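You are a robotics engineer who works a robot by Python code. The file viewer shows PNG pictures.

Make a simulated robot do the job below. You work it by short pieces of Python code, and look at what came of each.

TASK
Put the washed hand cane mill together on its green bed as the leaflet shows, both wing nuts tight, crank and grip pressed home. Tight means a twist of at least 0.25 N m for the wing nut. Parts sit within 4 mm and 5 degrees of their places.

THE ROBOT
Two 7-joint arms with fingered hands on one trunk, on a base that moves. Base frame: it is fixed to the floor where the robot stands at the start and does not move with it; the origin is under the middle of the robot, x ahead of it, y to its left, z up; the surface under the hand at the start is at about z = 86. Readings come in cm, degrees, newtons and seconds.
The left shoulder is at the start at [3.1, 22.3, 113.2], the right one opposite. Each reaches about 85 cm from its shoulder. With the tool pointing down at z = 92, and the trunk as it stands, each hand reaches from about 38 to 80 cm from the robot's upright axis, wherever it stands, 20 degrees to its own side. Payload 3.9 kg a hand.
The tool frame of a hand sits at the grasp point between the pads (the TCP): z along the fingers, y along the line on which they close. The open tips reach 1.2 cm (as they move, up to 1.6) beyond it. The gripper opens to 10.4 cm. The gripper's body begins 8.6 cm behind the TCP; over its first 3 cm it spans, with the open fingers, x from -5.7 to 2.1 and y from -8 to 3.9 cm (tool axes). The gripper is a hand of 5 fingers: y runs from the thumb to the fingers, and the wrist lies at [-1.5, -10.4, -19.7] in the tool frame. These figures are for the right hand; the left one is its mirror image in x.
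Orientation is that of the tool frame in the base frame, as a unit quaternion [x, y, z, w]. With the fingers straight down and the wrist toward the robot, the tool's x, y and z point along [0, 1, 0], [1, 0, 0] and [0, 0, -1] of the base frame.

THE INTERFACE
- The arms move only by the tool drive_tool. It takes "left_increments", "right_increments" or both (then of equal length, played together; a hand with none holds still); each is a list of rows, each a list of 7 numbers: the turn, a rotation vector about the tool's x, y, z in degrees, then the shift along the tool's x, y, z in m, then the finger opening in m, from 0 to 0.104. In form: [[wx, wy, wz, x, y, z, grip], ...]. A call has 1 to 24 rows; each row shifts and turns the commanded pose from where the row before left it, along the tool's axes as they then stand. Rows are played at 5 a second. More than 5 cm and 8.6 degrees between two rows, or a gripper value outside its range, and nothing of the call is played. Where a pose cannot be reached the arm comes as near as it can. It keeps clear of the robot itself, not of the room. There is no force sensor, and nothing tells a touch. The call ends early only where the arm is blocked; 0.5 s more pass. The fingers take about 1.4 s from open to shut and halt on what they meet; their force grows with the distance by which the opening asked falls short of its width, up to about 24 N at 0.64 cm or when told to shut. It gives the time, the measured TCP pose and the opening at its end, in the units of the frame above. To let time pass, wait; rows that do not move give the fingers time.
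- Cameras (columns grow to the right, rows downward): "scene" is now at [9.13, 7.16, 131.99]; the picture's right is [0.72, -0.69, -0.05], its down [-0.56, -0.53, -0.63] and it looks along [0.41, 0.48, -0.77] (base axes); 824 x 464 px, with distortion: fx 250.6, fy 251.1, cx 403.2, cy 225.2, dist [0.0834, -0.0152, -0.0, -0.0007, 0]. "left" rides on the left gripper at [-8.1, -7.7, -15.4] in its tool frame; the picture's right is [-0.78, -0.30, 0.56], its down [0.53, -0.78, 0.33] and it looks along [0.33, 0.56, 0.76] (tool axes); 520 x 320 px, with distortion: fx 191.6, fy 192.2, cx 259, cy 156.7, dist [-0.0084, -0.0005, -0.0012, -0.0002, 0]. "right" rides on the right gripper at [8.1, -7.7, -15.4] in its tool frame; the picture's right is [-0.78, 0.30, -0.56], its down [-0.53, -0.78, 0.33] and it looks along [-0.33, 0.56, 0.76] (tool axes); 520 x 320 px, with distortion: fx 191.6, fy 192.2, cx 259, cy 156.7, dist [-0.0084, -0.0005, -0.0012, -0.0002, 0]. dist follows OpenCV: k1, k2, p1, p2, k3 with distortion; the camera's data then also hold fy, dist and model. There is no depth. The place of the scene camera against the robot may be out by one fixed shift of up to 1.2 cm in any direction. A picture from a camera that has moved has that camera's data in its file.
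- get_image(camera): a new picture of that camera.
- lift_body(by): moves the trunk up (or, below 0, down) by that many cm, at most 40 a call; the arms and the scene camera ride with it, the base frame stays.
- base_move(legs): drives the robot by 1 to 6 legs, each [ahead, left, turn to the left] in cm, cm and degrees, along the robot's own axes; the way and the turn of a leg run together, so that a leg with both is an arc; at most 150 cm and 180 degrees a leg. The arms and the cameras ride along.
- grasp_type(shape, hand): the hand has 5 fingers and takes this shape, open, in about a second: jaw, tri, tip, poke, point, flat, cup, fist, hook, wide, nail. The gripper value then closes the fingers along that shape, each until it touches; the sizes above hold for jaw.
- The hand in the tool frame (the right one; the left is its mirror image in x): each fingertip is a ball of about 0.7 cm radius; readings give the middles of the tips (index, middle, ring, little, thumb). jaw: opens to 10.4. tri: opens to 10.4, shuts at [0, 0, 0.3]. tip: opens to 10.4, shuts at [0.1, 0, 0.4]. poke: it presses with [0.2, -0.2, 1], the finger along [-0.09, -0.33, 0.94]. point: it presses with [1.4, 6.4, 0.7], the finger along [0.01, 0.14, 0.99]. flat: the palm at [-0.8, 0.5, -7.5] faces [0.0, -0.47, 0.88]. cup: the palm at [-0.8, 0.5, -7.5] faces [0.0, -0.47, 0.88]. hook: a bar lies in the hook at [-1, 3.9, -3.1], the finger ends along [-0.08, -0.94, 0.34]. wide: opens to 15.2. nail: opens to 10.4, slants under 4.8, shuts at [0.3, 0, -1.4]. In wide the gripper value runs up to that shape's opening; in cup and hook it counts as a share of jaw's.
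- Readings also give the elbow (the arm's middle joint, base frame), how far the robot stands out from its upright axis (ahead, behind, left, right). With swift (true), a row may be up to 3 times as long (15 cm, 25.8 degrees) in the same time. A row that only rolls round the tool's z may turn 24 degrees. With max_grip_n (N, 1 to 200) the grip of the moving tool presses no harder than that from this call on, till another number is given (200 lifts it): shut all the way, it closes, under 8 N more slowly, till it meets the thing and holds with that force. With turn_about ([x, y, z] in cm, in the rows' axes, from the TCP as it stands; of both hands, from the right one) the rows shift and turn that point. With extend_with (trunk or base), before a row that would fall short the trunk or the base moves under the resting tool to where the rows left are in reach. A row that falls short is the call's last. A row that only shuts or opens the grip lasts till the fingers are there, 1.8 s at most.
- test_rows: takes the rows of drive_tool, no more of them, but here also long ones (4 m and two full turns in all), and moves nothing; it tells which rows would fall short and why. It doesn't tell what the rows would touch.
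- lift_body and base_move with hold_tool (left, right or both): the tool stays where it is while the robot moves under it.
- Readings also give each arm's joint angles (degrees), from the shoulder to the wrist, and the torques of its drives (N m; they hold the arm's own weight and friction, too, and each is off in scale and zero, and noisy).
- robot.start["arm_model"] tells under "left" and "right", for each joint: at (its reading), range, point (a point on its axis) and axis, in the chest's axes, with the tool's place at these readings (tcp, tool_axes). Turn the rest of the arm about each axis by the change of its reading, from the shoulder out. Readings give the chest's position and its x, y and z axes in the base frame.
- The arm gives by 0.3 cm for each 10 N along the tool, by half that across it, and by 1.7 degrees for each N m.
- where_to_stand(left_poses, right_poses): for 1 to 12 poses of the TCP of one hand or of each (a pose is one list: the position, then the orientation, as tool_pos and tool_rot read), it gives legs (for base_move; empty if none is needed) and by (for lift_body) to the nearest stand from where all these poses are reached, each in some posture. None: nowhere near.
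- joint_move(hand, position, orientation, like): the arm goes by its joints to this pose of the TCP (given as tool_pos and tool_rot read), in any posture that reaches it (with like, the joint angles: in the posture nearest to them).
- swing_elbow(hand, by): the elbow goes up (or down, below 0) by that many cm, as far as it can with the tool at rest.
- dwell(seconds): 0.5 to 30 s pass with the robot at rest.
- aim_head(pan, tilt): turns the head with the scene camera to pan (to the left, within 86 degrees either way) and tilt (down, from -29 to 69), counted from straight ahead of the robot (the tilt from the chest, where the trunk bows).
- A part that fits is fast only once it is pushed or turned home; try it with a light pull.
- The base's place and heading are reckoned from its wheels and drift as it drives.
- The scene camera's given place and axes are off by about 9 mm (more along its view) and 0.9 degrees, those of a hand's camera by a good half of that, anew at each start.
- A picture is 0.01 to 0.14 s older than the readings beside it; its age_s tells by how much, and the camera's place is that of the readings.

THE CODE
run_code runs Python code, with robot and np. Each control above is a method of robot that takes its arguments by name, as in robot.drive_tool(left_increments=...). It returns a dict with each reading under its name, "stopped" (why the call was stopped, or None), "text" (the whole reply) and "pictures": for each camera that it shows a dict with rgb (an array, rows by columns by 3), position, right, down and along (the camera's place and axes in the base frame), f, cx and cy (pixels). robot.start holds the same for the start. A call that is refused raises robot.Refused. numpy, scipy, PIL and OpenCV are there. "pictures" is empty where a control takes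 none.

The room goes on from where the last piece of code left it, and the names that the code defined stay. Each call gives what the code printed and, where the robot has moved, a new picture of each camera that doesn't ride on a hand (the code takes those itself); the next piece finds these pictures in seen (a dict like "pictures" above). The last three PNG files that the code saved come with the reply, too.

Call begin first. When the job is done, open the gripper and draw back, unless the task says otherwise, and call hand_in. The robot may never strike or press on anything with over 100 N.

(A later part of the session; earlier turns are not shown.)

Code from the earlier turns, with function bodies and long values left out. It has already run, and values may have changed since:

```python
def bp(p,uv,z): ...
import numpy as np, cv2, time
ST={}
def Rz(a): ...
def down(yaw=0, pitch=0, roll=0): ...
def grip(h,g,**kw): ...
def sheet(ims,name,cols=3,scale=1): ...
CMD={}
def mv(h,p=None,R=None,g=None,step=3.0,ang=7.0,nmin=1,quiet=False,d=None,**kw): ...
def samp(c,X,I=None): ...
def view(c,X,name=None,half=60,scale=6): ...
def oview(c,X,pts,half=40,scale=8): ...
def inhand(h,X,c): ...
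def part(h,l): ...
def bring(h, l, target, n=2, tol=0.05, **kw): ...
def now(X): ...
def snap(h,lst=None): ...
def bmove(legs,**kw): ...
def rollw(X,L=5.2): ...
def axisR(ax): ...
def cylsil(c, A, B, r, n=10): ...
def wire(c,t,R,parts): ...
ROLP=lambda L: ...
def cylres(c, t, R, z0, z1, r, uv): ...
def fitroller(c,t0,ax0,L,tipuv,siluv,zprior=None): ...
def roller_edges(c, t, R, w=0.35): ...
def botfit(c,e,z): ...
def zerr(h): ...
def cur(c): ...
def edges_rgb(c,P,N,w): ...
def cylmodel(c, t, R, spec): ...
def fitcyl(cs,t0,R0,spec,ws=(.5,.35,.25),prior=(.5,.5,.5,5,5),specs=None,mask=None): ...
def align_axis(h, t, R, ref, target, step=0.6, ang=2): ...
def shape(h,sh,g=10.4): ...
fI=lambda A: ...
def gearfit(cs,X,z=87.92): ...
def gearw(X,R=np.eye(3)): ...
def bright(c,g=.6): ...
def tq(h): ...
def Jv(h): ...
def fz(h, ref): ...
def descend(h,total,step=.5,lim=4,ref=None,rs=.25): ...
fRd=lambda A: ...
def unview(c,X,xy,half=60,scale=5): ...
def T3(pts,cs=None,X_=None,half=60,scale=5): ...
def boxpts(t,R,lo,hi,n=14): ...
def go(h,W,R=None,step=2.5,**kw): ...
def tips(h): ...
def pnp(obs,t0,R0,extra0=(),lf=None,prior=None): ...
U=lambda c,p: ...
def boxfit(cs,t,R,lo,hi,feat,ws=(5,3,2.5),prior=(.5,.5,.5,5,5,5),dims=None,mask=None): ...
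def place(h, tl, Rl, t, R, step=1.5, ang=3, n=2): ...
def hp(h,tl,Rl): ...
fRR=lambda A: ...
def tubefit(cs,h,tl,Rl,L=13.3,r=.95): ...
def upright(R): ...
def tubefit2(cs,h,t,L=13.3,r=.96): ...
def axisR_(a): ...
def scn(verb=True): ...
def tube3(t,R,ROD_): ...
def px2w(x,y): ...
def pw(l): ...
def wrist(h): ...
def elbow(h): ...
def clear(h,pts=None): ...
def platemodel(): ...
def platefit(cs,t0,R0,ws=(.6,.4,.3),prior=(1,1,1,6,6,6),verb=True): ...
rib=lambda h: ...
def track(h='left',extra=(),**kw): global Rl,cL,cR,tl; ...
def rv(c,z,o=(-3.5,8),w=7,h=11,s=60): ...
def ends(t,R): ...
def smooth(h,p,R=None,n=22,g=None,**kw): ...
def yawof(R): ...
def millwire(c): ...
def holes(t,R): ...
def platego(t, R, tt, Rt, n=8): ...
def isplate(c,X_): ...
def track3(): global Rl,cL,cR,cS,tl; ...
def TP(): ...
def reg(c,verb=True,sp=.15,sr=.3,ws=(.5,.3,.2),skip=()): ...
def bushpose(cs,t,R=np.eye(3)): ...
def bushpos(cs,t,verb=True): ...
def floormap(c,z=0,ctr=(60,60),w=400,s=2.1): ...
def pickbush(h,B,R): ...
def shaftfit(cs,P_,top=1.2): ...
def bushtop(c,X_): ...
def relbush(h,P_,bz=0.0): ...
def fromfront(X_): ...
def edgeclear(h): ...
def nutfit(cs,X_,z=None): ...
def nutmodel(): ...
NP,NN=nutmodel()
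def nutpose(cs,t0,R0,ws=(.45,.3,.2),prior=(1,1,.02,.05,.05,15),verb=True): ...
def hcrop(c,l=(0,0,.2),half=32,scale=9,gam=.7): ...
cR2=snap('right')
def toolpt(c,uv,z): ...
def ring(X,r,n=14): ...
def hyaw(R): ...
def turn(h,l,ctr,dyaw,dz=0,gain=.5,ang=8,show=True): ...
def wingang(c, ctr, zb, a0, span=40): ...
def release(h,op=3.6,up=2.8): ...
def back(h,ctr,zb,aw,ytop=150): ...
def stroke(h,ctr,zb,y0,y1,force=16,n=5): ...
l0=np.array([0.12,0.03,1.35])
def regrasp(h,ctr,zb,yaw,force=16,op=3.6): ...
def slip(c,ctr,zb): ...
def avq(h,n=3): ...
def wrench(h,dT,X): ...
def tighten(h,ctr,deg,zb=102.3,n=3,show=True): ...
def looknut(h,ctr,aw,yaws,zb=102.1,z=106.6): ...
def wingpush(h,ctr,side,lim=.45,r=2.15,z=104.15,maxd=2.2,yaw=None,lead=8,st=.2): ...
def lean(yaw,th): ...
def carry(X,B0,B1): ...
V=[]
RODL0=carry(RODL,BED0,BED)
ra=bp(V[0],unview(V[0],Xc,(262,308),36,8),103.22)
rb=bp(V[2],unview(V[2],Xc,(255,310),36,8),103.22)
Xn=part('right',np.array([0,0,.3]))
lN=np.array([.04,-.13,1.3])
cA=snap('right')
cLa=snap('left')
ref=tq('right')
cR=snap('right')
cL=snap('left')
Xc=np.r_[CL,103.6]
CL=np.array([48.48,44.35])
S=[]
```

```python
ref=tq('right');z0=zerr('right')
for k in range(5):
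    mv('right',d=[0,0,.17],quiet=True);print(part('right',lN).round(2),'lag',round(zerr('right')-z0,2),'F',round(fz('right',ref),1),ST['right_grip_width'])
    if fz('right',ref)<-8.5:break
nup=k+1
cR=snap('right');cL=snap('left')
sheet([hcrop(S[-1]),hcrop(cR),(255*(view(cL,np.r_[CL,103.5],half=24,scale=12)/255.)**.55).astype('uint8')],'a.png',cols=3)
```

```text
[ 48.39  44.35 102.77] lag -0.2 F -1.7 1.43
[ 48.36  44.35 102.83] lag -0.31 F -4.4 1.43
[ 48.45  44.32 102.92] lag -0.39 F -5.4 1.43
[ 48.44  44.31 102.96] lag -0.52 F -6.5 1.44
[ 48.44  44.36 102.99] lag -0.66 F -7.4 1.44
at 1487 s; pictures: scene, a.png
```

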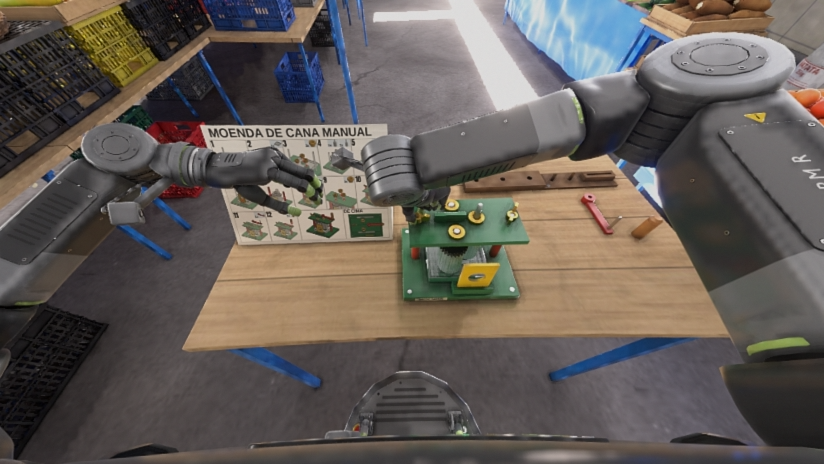

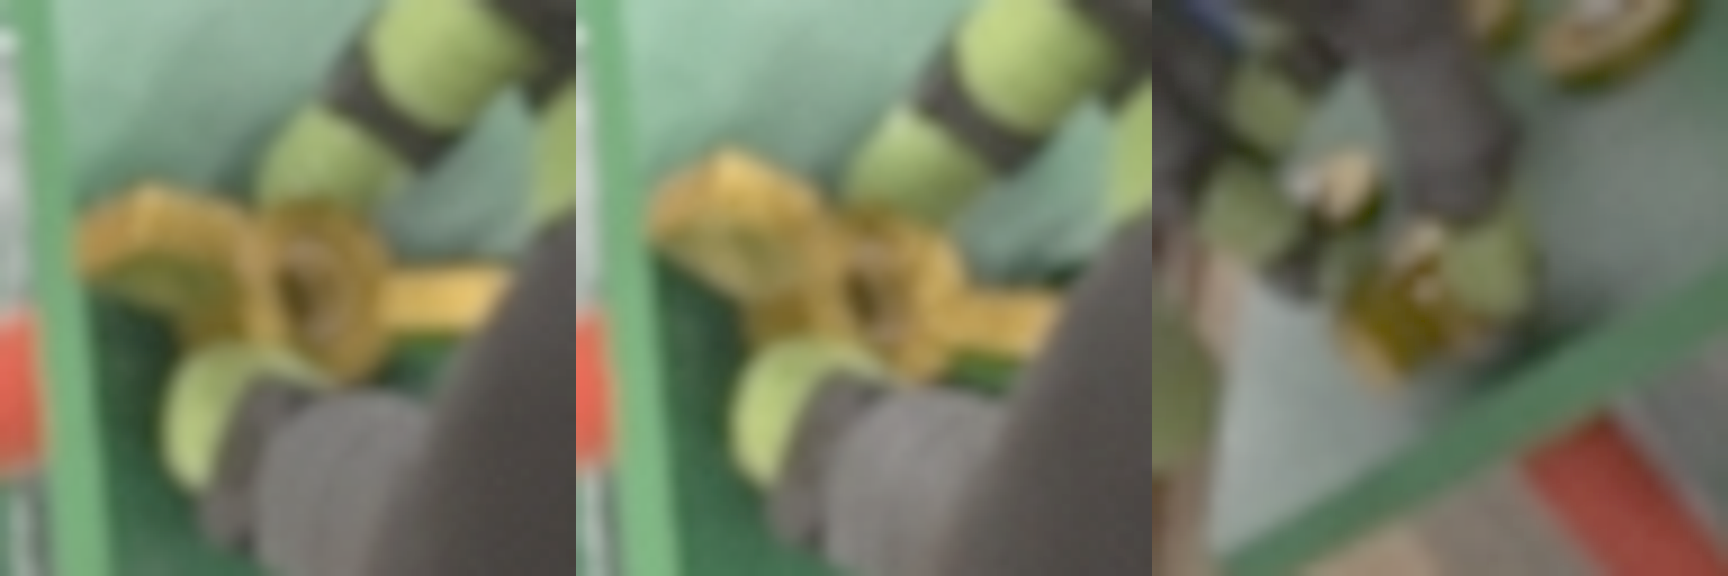

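```python
mv('right',d=[0,0,-.45],quiet=True)
t,aw,V,R=back('right',CL,102.8,70);print(aw)
sheet([oview(c,t+[0,0,1],[NP@R.T+t],half=32,scale=7) for c in V],'a.png',cols=4)
def stroke2(h,ctr,zb,y0,y1=-35,force=10,n=6):
    regrasp(h,ctr,zb,y0,force);S=[];snap(h,S);sl=[];tight=False
    for k in range(n):
        turn(h,l0,ctr,(y1-y0)/n,dz=-.01,gain=.3,show=False);c=snap(h,S);s=slip(c,ctr,zb);sl.append((int(s[0]),int(s[1])))
        if s[0]>24 and s[1]>40: tight=True;break
    print('slip',sl,'end',part(h,l0).round(2),tq(h)[6],ST[h+'_grip_width']);return S,tight
ims=[]
if abs(R[2,2])>.99 and np.linalg.norm(t[:2]-CL)<.3:
  CL=(CL+t[:2])/2
  for i in range(3):
    S,tight=stroke2('right',CL,102.65-.07*i,min(aw+90,160))
    ims+=[hcrop(c,scale=4) for c in S]
    if tight:break
    t,aw,V,R=back('right',CL,t[2]-.07,(hyaw(CMD['right'][1])+103)%180)
  sheet(ims,'b.png',cols=7)
```

```text
nut [ 48.57  44.18 102.59] wings 69.9 axis [0. 0. 1.] [56, 43, 56, 56] 0.62
69.93876329341086
gripped at [ 48.44  44.21 102.68] 1.56
slip [(15, 30), (-30, 30), (-30, 28), (-30, 27), (9, 24), (12, 32)] end [ 48.46  44.23 102.76] 0.06 1.47
nut [ 48.5   44.12 102.61] wings 73.8 axis [0. 0. 1.] [55, 48, 50, 56] 0.67
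gripped at [ 48.75  44.03 102.5 ] 1.59
slip [(10, 25), (-30, 29), (-30, 32), (9, 25), (9, 27), (10, 27)] end [ 48.42  44.34 102.41] 0.07 1.72
nut [ 48.56  44.17 102.56] wings 72.2 axis [-0. -0.  1.] [56, 44, 50, 45] 0.79
gripped at [ 48.57  44.29 102.74] 1.52
slip [(7, 21), (-30, 23), (-30, 30), (-30, 28), (12, 28), (10, 31)] end [ 48.48  44.28 102.58] -0.05 1.49
nut [ 48.58  44.12 102.5 ] wings 73.7 axis [0. 0. 1.] [56, 47, 52, 56] 0.46
at 1557 s; pictures: scene, a.png, b.png
```

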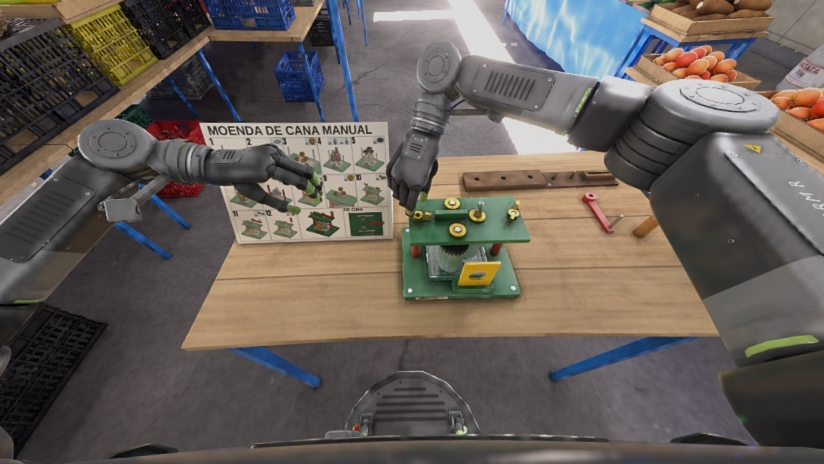

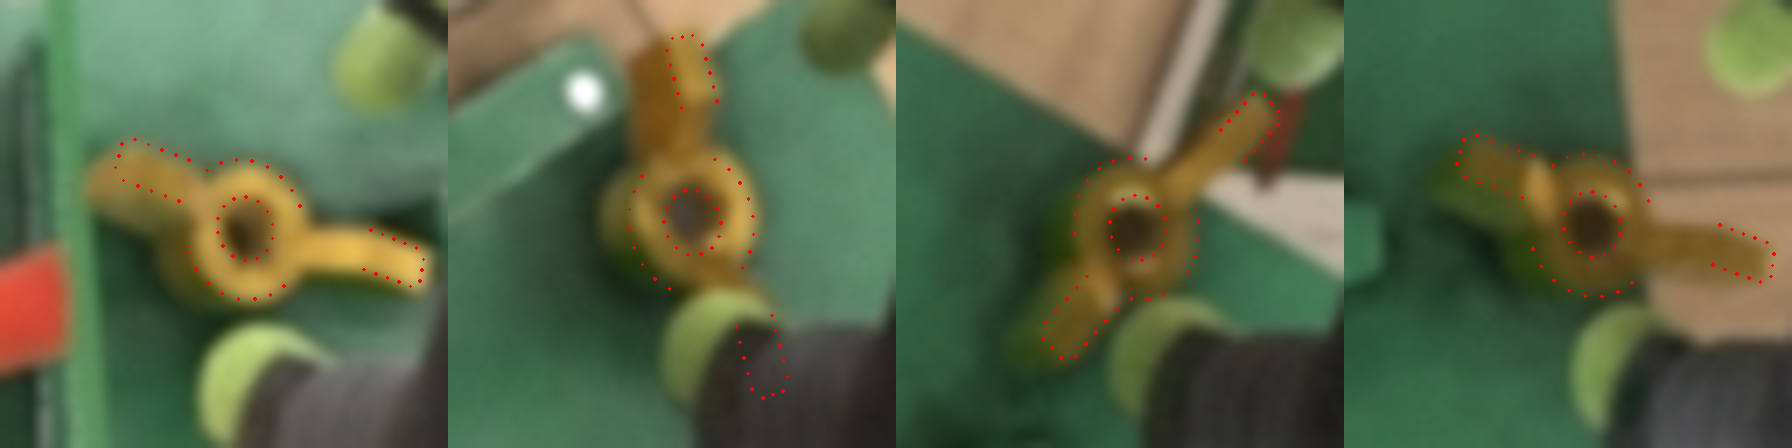

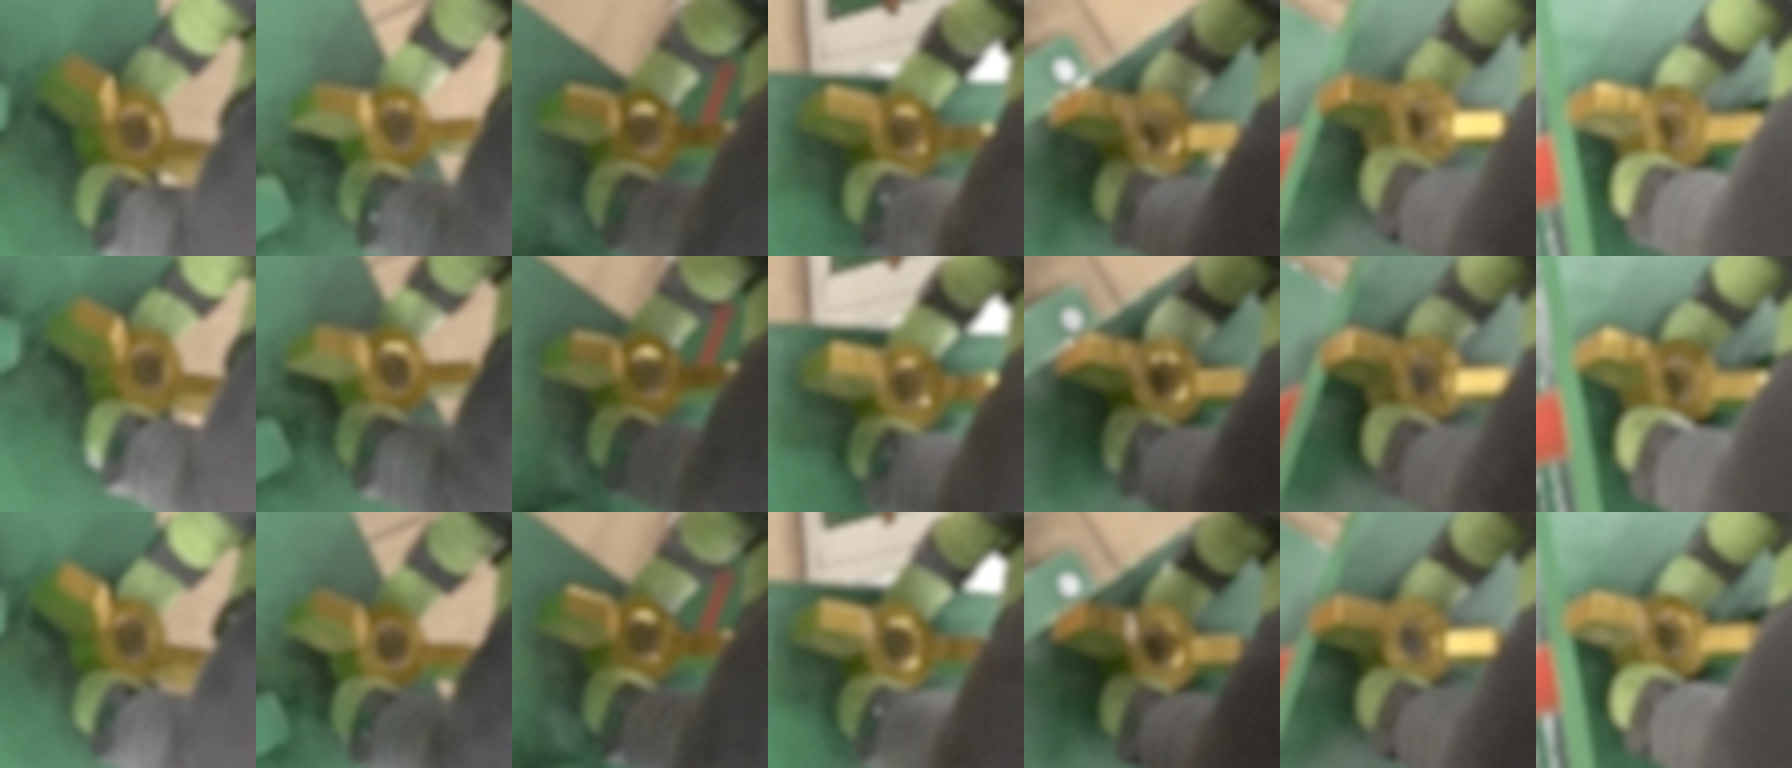

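```python
def stroke2(h,ctr,zb,y0,y1=-35,force=10,n=7):
    regrasp(h,ctr,zb,y0,force);S=[];snap(h,S);sl=[];tight=False
    for k in range(n):
        turn(h,l0,ctr,(y1-y0)/n,dz=-.005,gain=.3,show=False);c=snap(h,S);s=slip(c,ctr,zb);sl.append((int(s[0]),int(s[1])))
        if s[1]>41: tight=True;break
    print('slip',sl,'end',part(h,l0).round(2),tq(h)[6],ST[h+'_grip_width']);return S,tight
CL=np.array([48.54,44.2]);ims=[]
for i in range(5):
    S,tight=stroke2('right',CL,max(102.45-.06*i,102.3),min(aw+90,160))
    ims+=[hcrop(c,scale=3.5) for c in S]+[np.zeros((10,10,3),'uint8')]*(8-len(S))
    if tight:break
    t,aw,V,R=back('right',CL,t[2]-.07,(hyaw(CMD['right'][1])+107)%180)
sheet(ims,'b.png',cols=8);print(tight,hyaw(CMD['right'][1]))
```

```text
gripped at [ 48.66  44.23 102.43] 1.85
slip [(12, 27), (-30, 25), (-24, 32), (-30, 29), (17, 33), (18, 35), (27, 44)] end [ 48.38  44.07 102.48] 0.02 1.86
True -35.000000000000014
at 1571 s; pictures: scene, b.png
```

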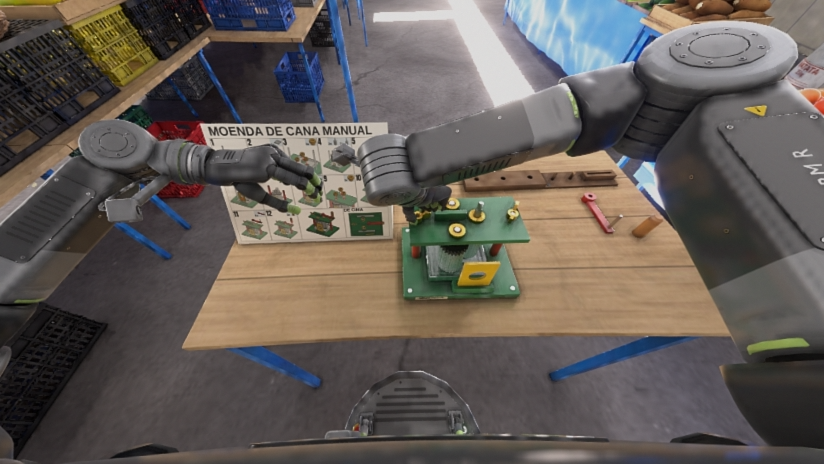

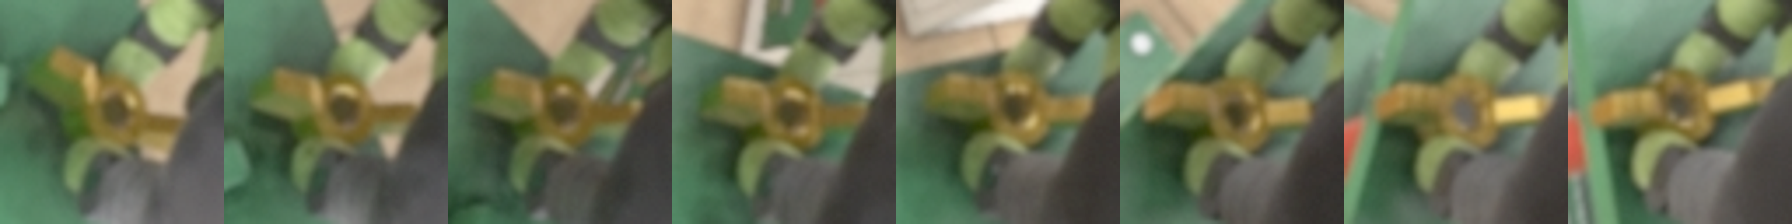

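```python
t,aw,V,R=back('right',CL,t[2]-.07,90);print(aw)
sheet([oview(c,t+[0,0,1],[NP@R.T+t],half=32,scale=7) for c in V],'a.png',cols=4)
ims=[]
for i in range(2):
    S,tight=stroke2('right',CL,102.35,min(aw+90,162),y1=-42,force=15)
    ims+=[hcrop(c,scale=3.5) for c in S]+[np.zeros((10,10,3),'uint8')]*(8-len(S))
    if tight:break
    t,aw,V,R=back('right',CL,t[2]-.07,(hyaw(CMD['right'][1])+110)%180)
sheet(ims,'b.png',cols=8);print(tight,hyaw(CMD['right'][1]))
```

```text
nut [ 48.59  44.17 102.51] wings 89.5 axis [-0.  0.  1.] [56, 56, 43, 56] 0.41
89.52500303808829
gripped at [ 48.52  44.14 102.39] 1.24
slip [(19, 36), (-30, 43)] end [ 48.58  44.19 102.4 ] 0.1 1.2
True 103.71428571428572
at 1588 s; pictures: scene, a.png, b.png
```

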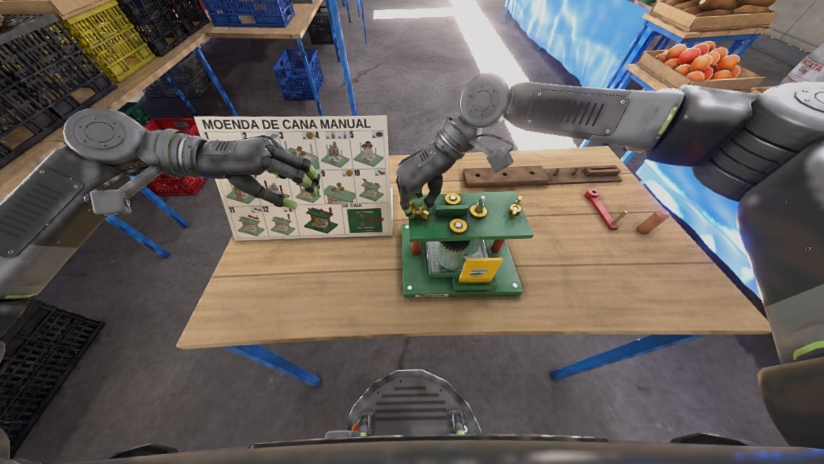

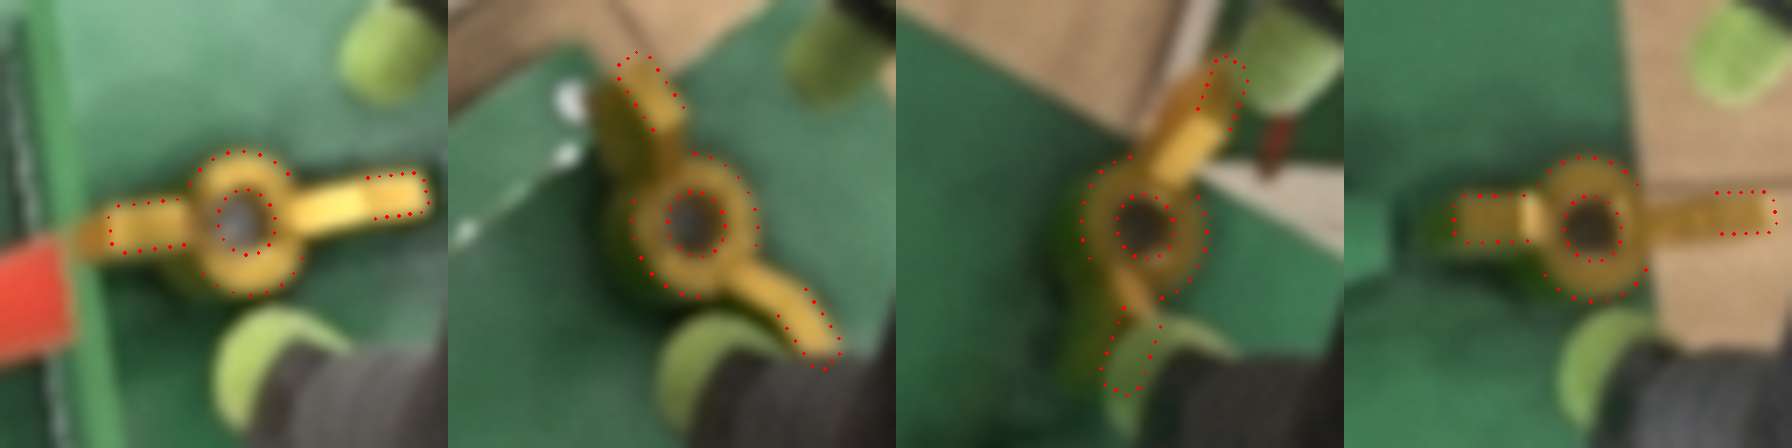

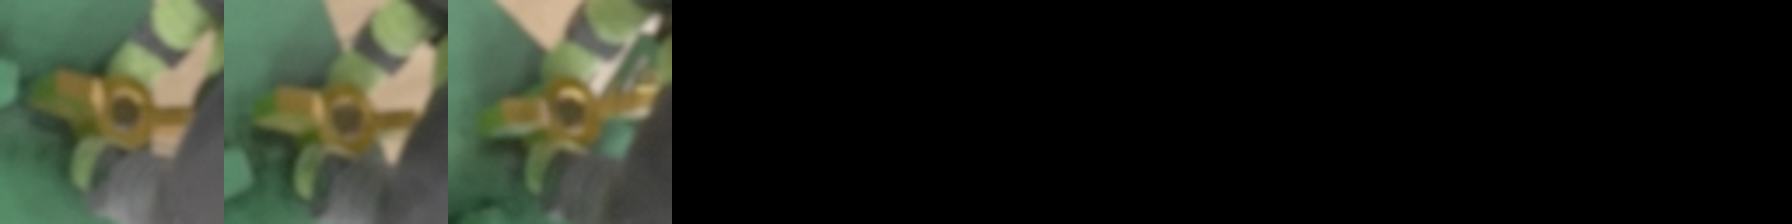

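```python
S=[]
for k in range(6):
    turn('right',l0,CL,-146/6,gain=.3);c=snap('right',S);s=slip(c,CL,102.35);print('   ',s)
    if s[1]>54 or tq('right')[6]>.45: break
sheet([hcrop(c,scale=4.5) for c in S],'b.png',cols=6)
```

```text
yaw 79.6 lag [0.3 0.  0.2] at [ 48.51  44.17 102.41] err [ 0.05 -0.32  0.17] g 1.08 tq [0.49 0.49 0.21]
    (np.float64(-19.0), np.float64(25.0))
yaw 55.3 lag [ 0.2 -0.1  0.3] at [ 48.56  44.2  102.34] err [ 0.08 -0.3   0.1 ] g 1.09 tq [-0.1   0.39  0.1 ]
    (np.float64(4.0), np.float64(22.0))
yaw 30.9 lag [ 0.2 -0.1  0.2] at [ 48.56  44.24 102.34] err [ 0.09 -0.26  0.1 ] g 1.1 tq [-0.63  0.11 -0.01]
    (np.float64(-30.0), np.float64(28.0))
yaw 6.2 lag [ 0.  -0.3 -0.2] at [ 48.53  44.11 102.47] err [ 0.06 -0.37  0.23] g 1.1 tq [-0.47 -0.2   0.01]
    (np.float64(11.0), np.float64(31.0))
yaw -17.8 lag [-0.2 -0.2  0.2] at [ 48.56  44.05 102.5 ] err [ 0.09 -0.45  0.26] g 1.11 tq [-0.26 -0.29  0.04]
    (np.float64(11.0), np.float64(30.0))
yaw -42.2 lag [0.1 0.  0.1] at [ 48.49  44.26 102.37] err [ 0.03 -0.3   0.13] g 1.12 tq [ 0.06 -0.44 -0.08]
    (np.float64(10.0), np.float64(35.0))
at 1595 s; pictures: scene, b.png
```

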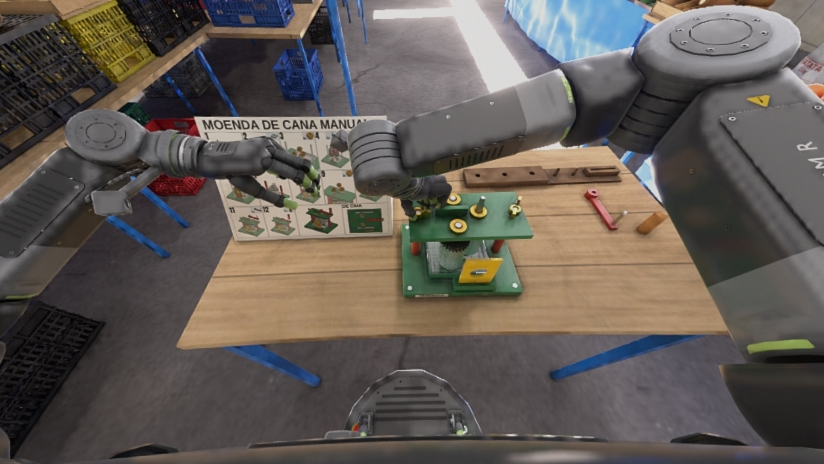

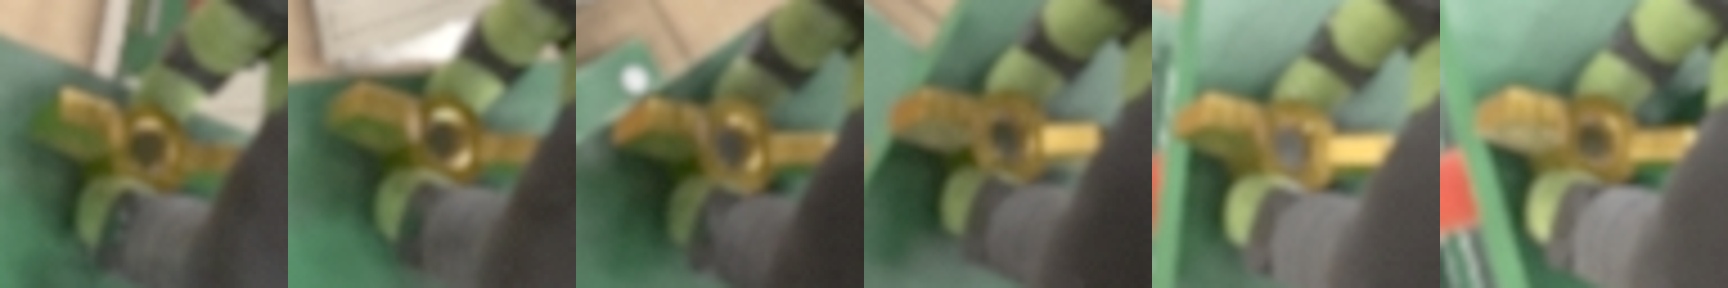

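```python
def stroke2(h,ctr,zb,y0,y1=-42,force=12,n=8):
    regrasp(h,ctr,zb,y0,force);S=[];snap(h,S);sl=[];tight=False
    for k in range(n):
        turn(h,l0,ctr,(y1-y0)/n,dz=-.005,gain=.3,show=False);c=snap(h,S);s=slip(c,ctr,zb);sl.append((int(s[1]),float(tq(h)[6])))
        if s[1]>50 or tq(h)[6]>.45: tight=True;break
    print('slip',sl,'end',part(h,l0).round(2),ST[h+'_grip_width']);return S,tight
ims=[]
for i in range(4):
    t,aw,V,R=back('right',CL,t[2]-.07,(hyaw(CMD['right'][1])+110)%180)
    S,tight=stroke2('right',CL,102.32,min(aw+90,162))
    ims+=[hcrop(c,scale=3) for c in S]+[np.zeros((10,10,3),'uint8')]*(9-len(S))
    if tight:break
sheet(ims,'b.png',cols=9);print(tight,hyaw(CMD['right'][1]))
```

```text
nut [ 48.63  44.16 102.27] wings 64.4 axis [0. 0. 1.] [56, 48, 54, 56] 0.46
gripped at [ 48.67  44.32 102.28] 1.34
slip [(28, -0.06), (17, 0.08), (17, -0.06), (21, -0.1), (24, 0.0), (22, -0.11), (25, 0.06), (34, 0.04)] end [ 48.52  44.24 102.34] 1.31
nut [ 48.62  44.12 102.12] wings 63.4 axis [0. 0. 1.] [56, 46, 52, 56] 0.46
gripped at [ 48.54  44.06 102.35] 1.62
slip [(19, -0.14), (18, -0.06), (22, -0.09), (18, -0.09), (20, -0.09), (19, -0.09), (25, -0.08), (38, -0.17)] end [ 48.63  44.25 102.38] 1.67
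nut [ 48.63  44.14 101.99] wings 64.7 axis [0. 0. 1.] [56, 45, 56, 56] 0.49
gripped at [ 48.68  44.29 102.31] 1.63
slip [(27, 0.21), (31, 0.13), (41, 0.12), (60, 0.19)] end [ 48.61  44.26 102.23] 0.9
True 56.35063388716287
at 1658 s; pictures: scene, b.png
```

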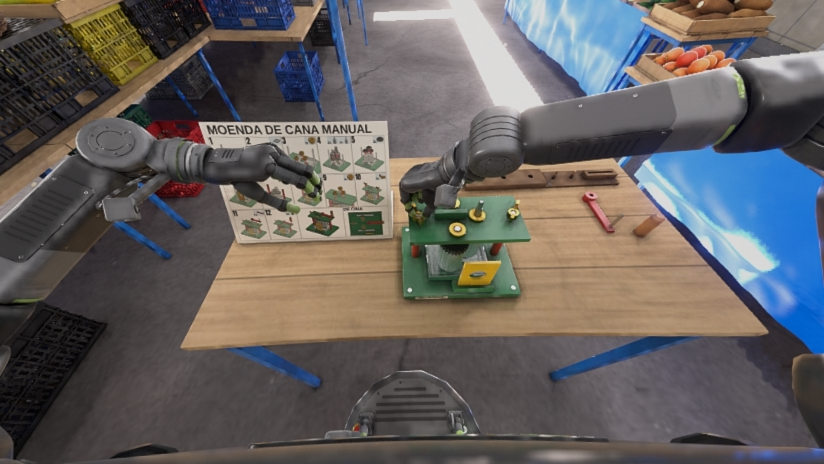

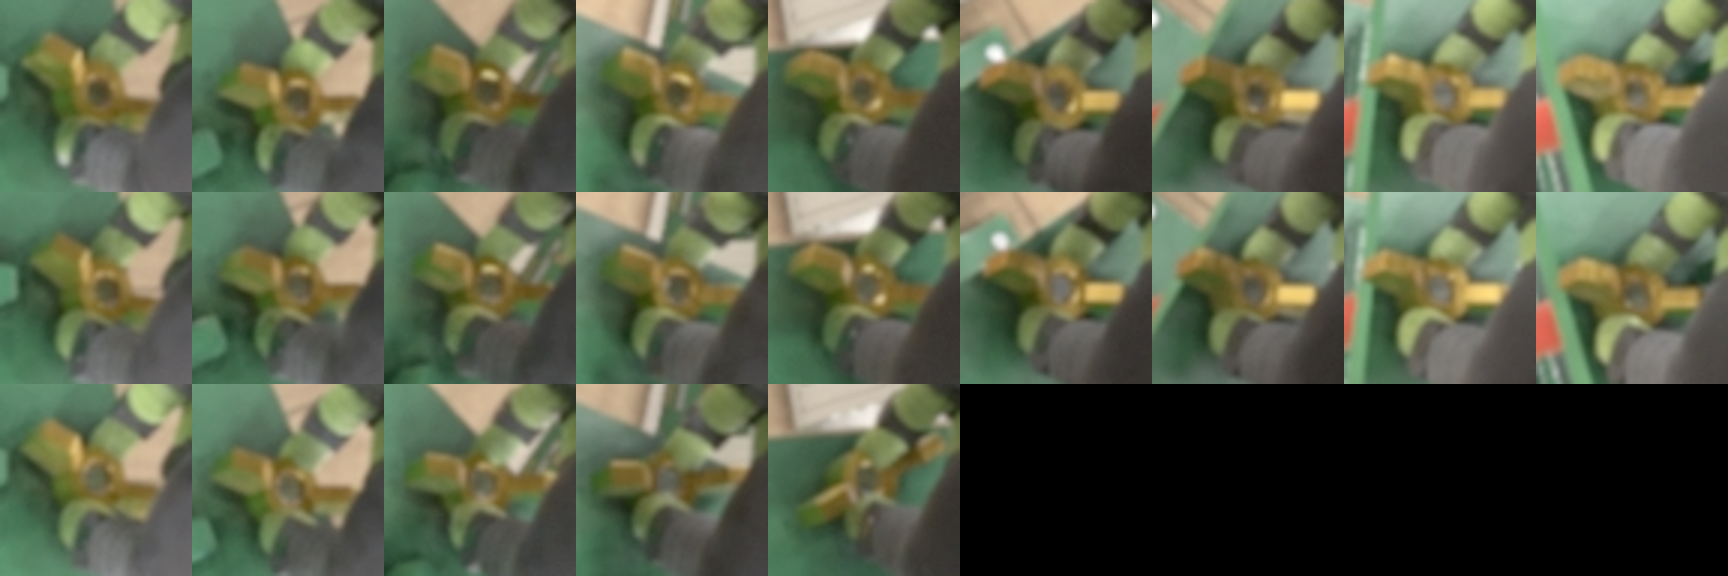

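```python
grip('right',3.0);mv('right',d=[0,0,3],step=1,quiet=True)
t,aw=looknut('right',CL,20,[60,90,120]);print(aw)
```

```text
nut [ 48.63  44.19 102.06] wings 19.6 axis [ 0. -0.  1.] [56, 44, 56] 0.41
19.59406823782875
at 1664 s; pictures: scene, a.png
```

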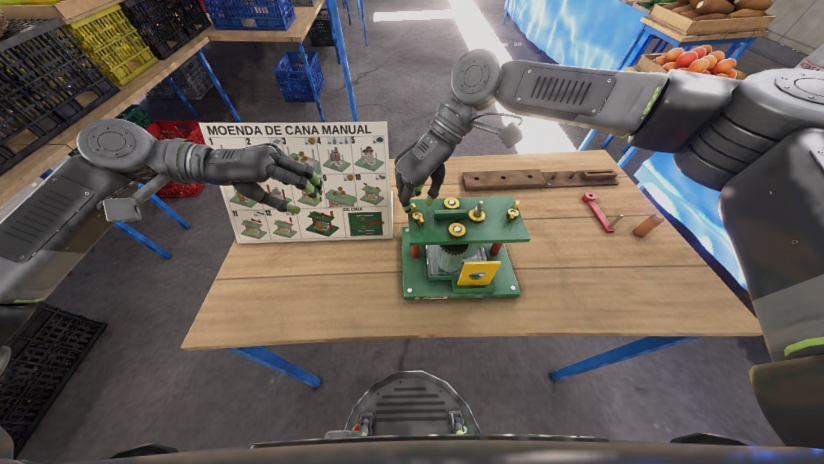

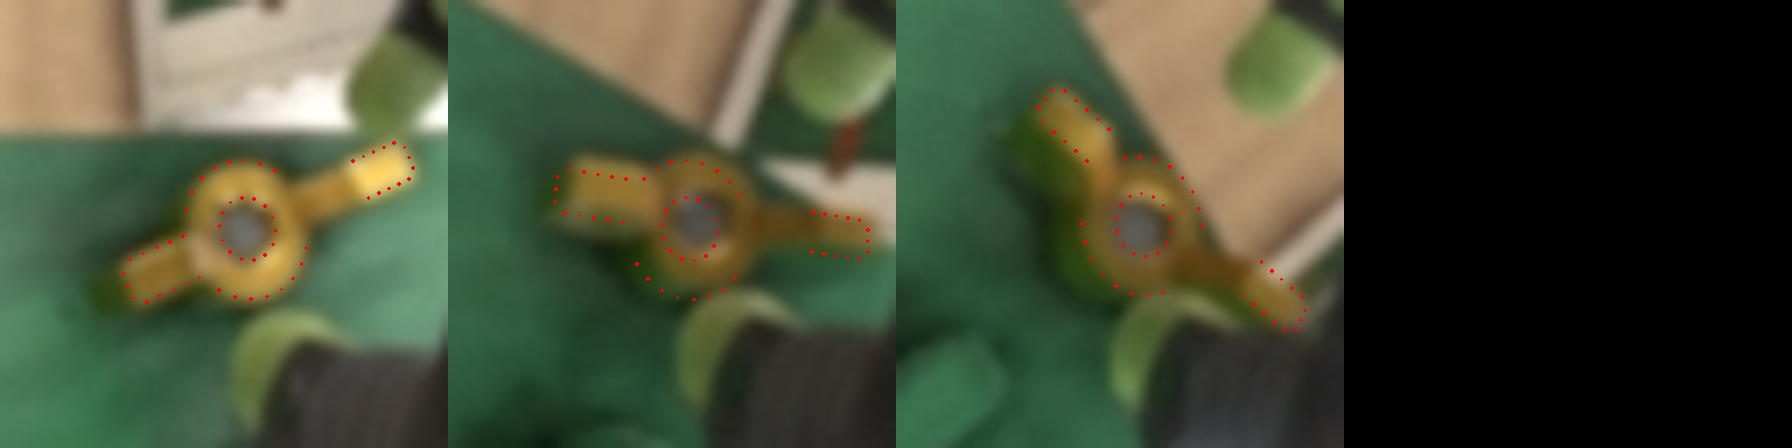

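```python
CL=np.array([48.6,44.19]);S=[]
wingpush('right',CL,199.6,yaw=96,lead=13,maxd=1.9,st=.25)
sheet([hcrop(c,scale=6.5) for c in S],'b.png',cols=4)
V=[]
for y in (95,65,80):
    mv('right',np.r_[CL,106.6],down(y,0,0),step=1.5,ang=8,quiet=True);snap('right',V)
def bestnut(V,ctr,angs):
    b=[]
    for a in angs:
        P=NP[NP[:,2]>2]@Rz(a-90).T+np.r_[ctr[:2],102.1];cen=np.array([np.r_[ctr[:2],104.6]+sg*r*Rz(a)[:,0] for sg in(1,-1) for r in (1.9,2.2,2.5)]);s=0
        for c in V:
            A=c['rgb'].astype('f');br=(A[...,0]-A[...,2]*1.8);s+=samp(c,cen[:,None,:],br.copy())[:,0].mean()
        b.append(s)
    a=angs[int(np.argmax(b))]
    t,R=nutpose(V,np.r_[ctr[:2],102.1],Rz(a-90),prior=(.3,.3,.2,.05,.05,8))
    sheet([oview(c,t+[0,0,1],[NP@R.T+t],half=32,scale=7) for c in V],'a.png',cols=4);return t,yawof(R)+90
t,aw=bestnut(V,CL,np.arange(-50,22,2))
```

```text
at [ 46.66  43.38 105.83] off [ 0.09 -0.09  0.18]
g 0.91 at [ 46.46  43.52 104.  ] [ 0.99  2.34 -0.53 -0.01  0.26  0.15]
0.25 moved 0.04 Ft 3.8 F*r 0.08 [ 0.99  3.99 -0.45  0.01  0.12 -0.06] [ 0.57 -0.92] [0.4 0.1 0.1]
0.50 moved 0.21 Ft 6.8 F*r 0.15 [ 1.99  7.04 -0.38 -0.31  0.26  0.03] [ 0.57 -0.89] [0.4 0.1 0.1]
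0.75 moved 0.46 Ft 8.1 F*r 0.17 [ 2.94  8.52 -1.13 -0.38  0.52  0.12] [ 0.57 -0.87] [0.4 0.1 0.1]
1.00 moved 0.63 Ft 5.5 F*r 0.12 [-2.29  5.28 -0.11  0.21 -0.24 -0.36] [ 0.57 -0.87] [ 0.   0.1 -0. ]
1.25 moved 0.80 Ft 9.8 F*r 0.21 [-0.22  9.87 -0.51 -0.36  0.15 -0.15] [ 0.43 -0.87] [ 0.   0.1 -0.2]
1.50 moved 0.91 Ft 11.0 F*r 0.24 [ 1.57 11.21 -1.08 -0.4   0.52  0.05] [ 0.44 -1.05] [ 0.   0.1 -0.2]
1.75 moved 1.18 Ft 12.4 F*r 0.27 [ 0.85 12.6  -1.23 -0.43  0.35 -0.02] [ 0.38 -0.95] [ 0.   0.1 -0.2]
2.00 moved 1.34 Ft 13.4 F*r 0.29 [-3.07 13.13 -0.64 -0.33 -0.13 -0.34] [ 0.38 -1.07] [-0.2  0.  -0.3]
nut [ 48.54  44.12 102.32] wings -5.1 axis [0. 0. 1.] [56, 56, 56] 0.37
at 1686 s; pictures: scene, b.png, a.png
```

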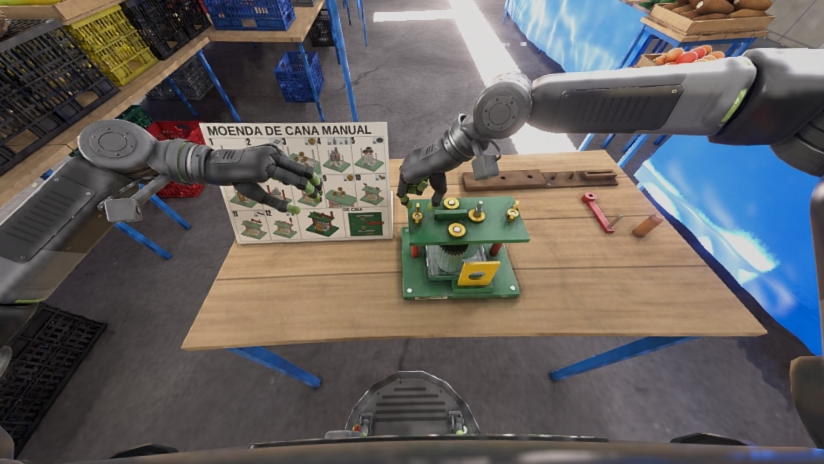

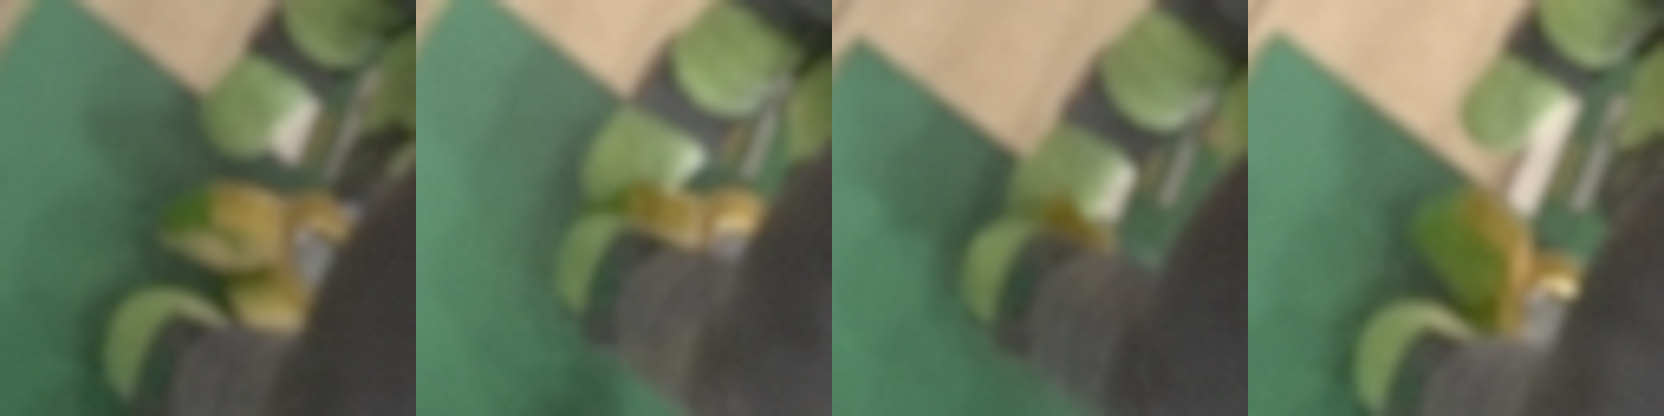

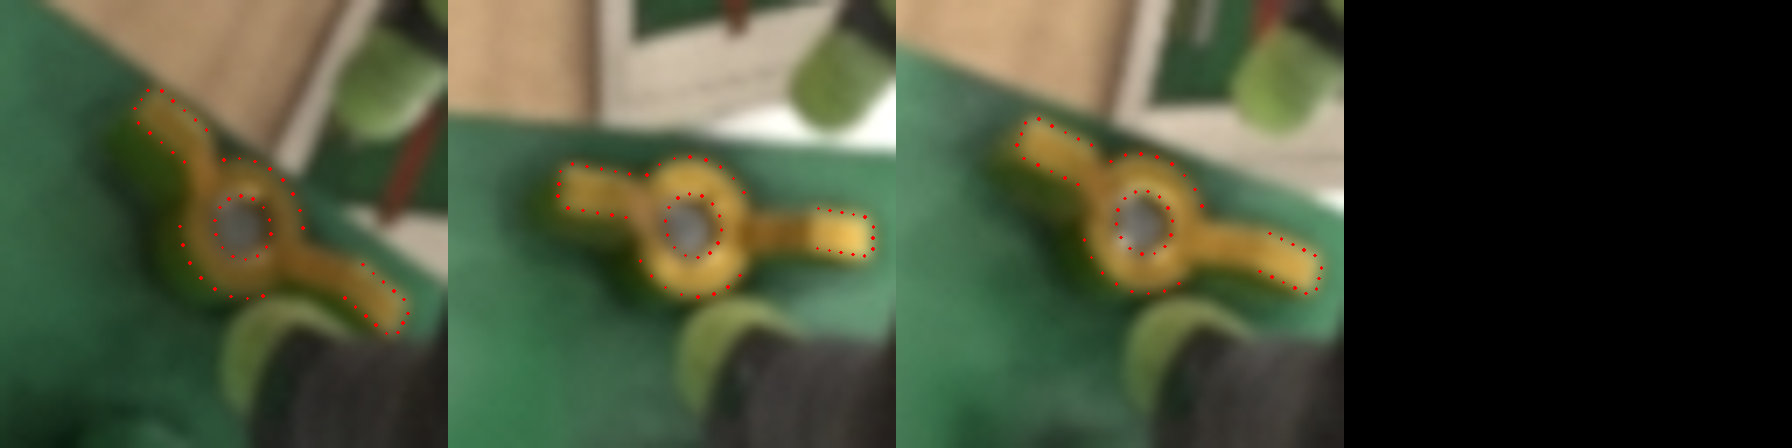

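```python
S=[]
wingpush('right',CL,174.9,yaw=78,lead=11,maxd=2.5,st=.22,lim=.43)
sheet([hcrop(c,scale=6.5) for c in S],'b.png',cols=4)
V=[]
for y in (75,45,60):
    mv('right',np.r_[CL,106.6],down(y,0,0),step=1.5,ang=8,quiet=True);snap('right',V)
t,AW2=bestnut(V,CL,np.arange(-60,0,2))
```

```text
at [ 46.47  44.38 105.69] off [0.01 0.   0.04]
g 0.12 at [ 46.39  44.33 104.13] [-2.11 -2.67  0.91  0.34 -0.22 -0.04]
0.22 moved 0.06 Ft 4.1 F*r 0.09 [ 2.1   3.67 -0.74 -0.29  0.56  0.31] [ 0.63 -0.8 ] [-0.2  0.3  0.2]
0.44 moved 0.13 Ft 5.2 F*r 0.11 [ 0.98  5.15 -1.08 -0.28  0.1  -0.08] [ 0.57 -0.84] [-0.2  0.3  0.2]
0.66 moved 0.23 Ft 8.2 F*r 0.18 [ 2.94  7.65 -1.72 -0.41  0.31 -0.03] [ 0.54 -0.84] [-0.3  0.2  0.3]
0.88 moved 0.42 Ft 9.8 F*r 0.21 [ 2.49  9.5  -1.55 -0.37  0.19 -0.09] [ 0.41 -1.02] [-0.4  0.3  0.2]
1.10 moved 0.37 Ft 12.9 F*r 0.28 [ 5.02 11.98 -2.31 -0.59  0.47 -0.07] [ 0.41 -1.06] [-0.2  0.1  0.1]
1.32 moved 0.57 Ft 13.8 F*r 0.30 [ 4.89 12.98 -2.67 -0.59  0.32 -0.15] [ 0.41 -1.11] [-0.4  0.1  0.1]
1.54 moved 0.88 Ft 15.0 F*r 0.32 [ 4.3  14.38 -2.28 -0.79  0.15 -0.35] [ 0.25 -1.09] [-0.5  0.   0.1]
1.76 moved 0.99 Ft 16.8 F*r 0.36 [ 5.86 15.81 -2.55 -0.83  0.57 -0.11] [ 0.25 -1.17] [-0.5  0.3 -0.1]
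1.98 moved 1.29 Ft 16.1 F*r 0.35 [ 5.92 15.06 -2.21 -0.76  0.64  0.01] [ 0.05 -1.22] [-0.5  0.3 -0.1]
2.20 moved 1.26 Ft 17.4 F*r 0.37 [ 5.04 16.6  -2.83 -0.81  0.28 -0.29] [-0.02 -1.39] [-0.8  0.2 -0.2]
2.42 moved 1.59 Ft 18.9 F*r 0.41 [ 5.9  17.98 -3.18 -0.88  0.45 -0.27] [-0.02 -1.54] [-0.8  0.2 -0.2]
2.64 moved 1.79 Ft 17.7 F*r 0.38 [ 3.9  17.29 -3.1  -0.63  0.04 -0.45] [-0.13 -1.67] [-0.8  0.2 -0.1]
nut [ 48.28  44.04 102.79] wings -25.5 axis [ 0. -0.  1.] [53, 53, 54] 0.61
at 1713 s; pictures: scene, b.png, a.png
```

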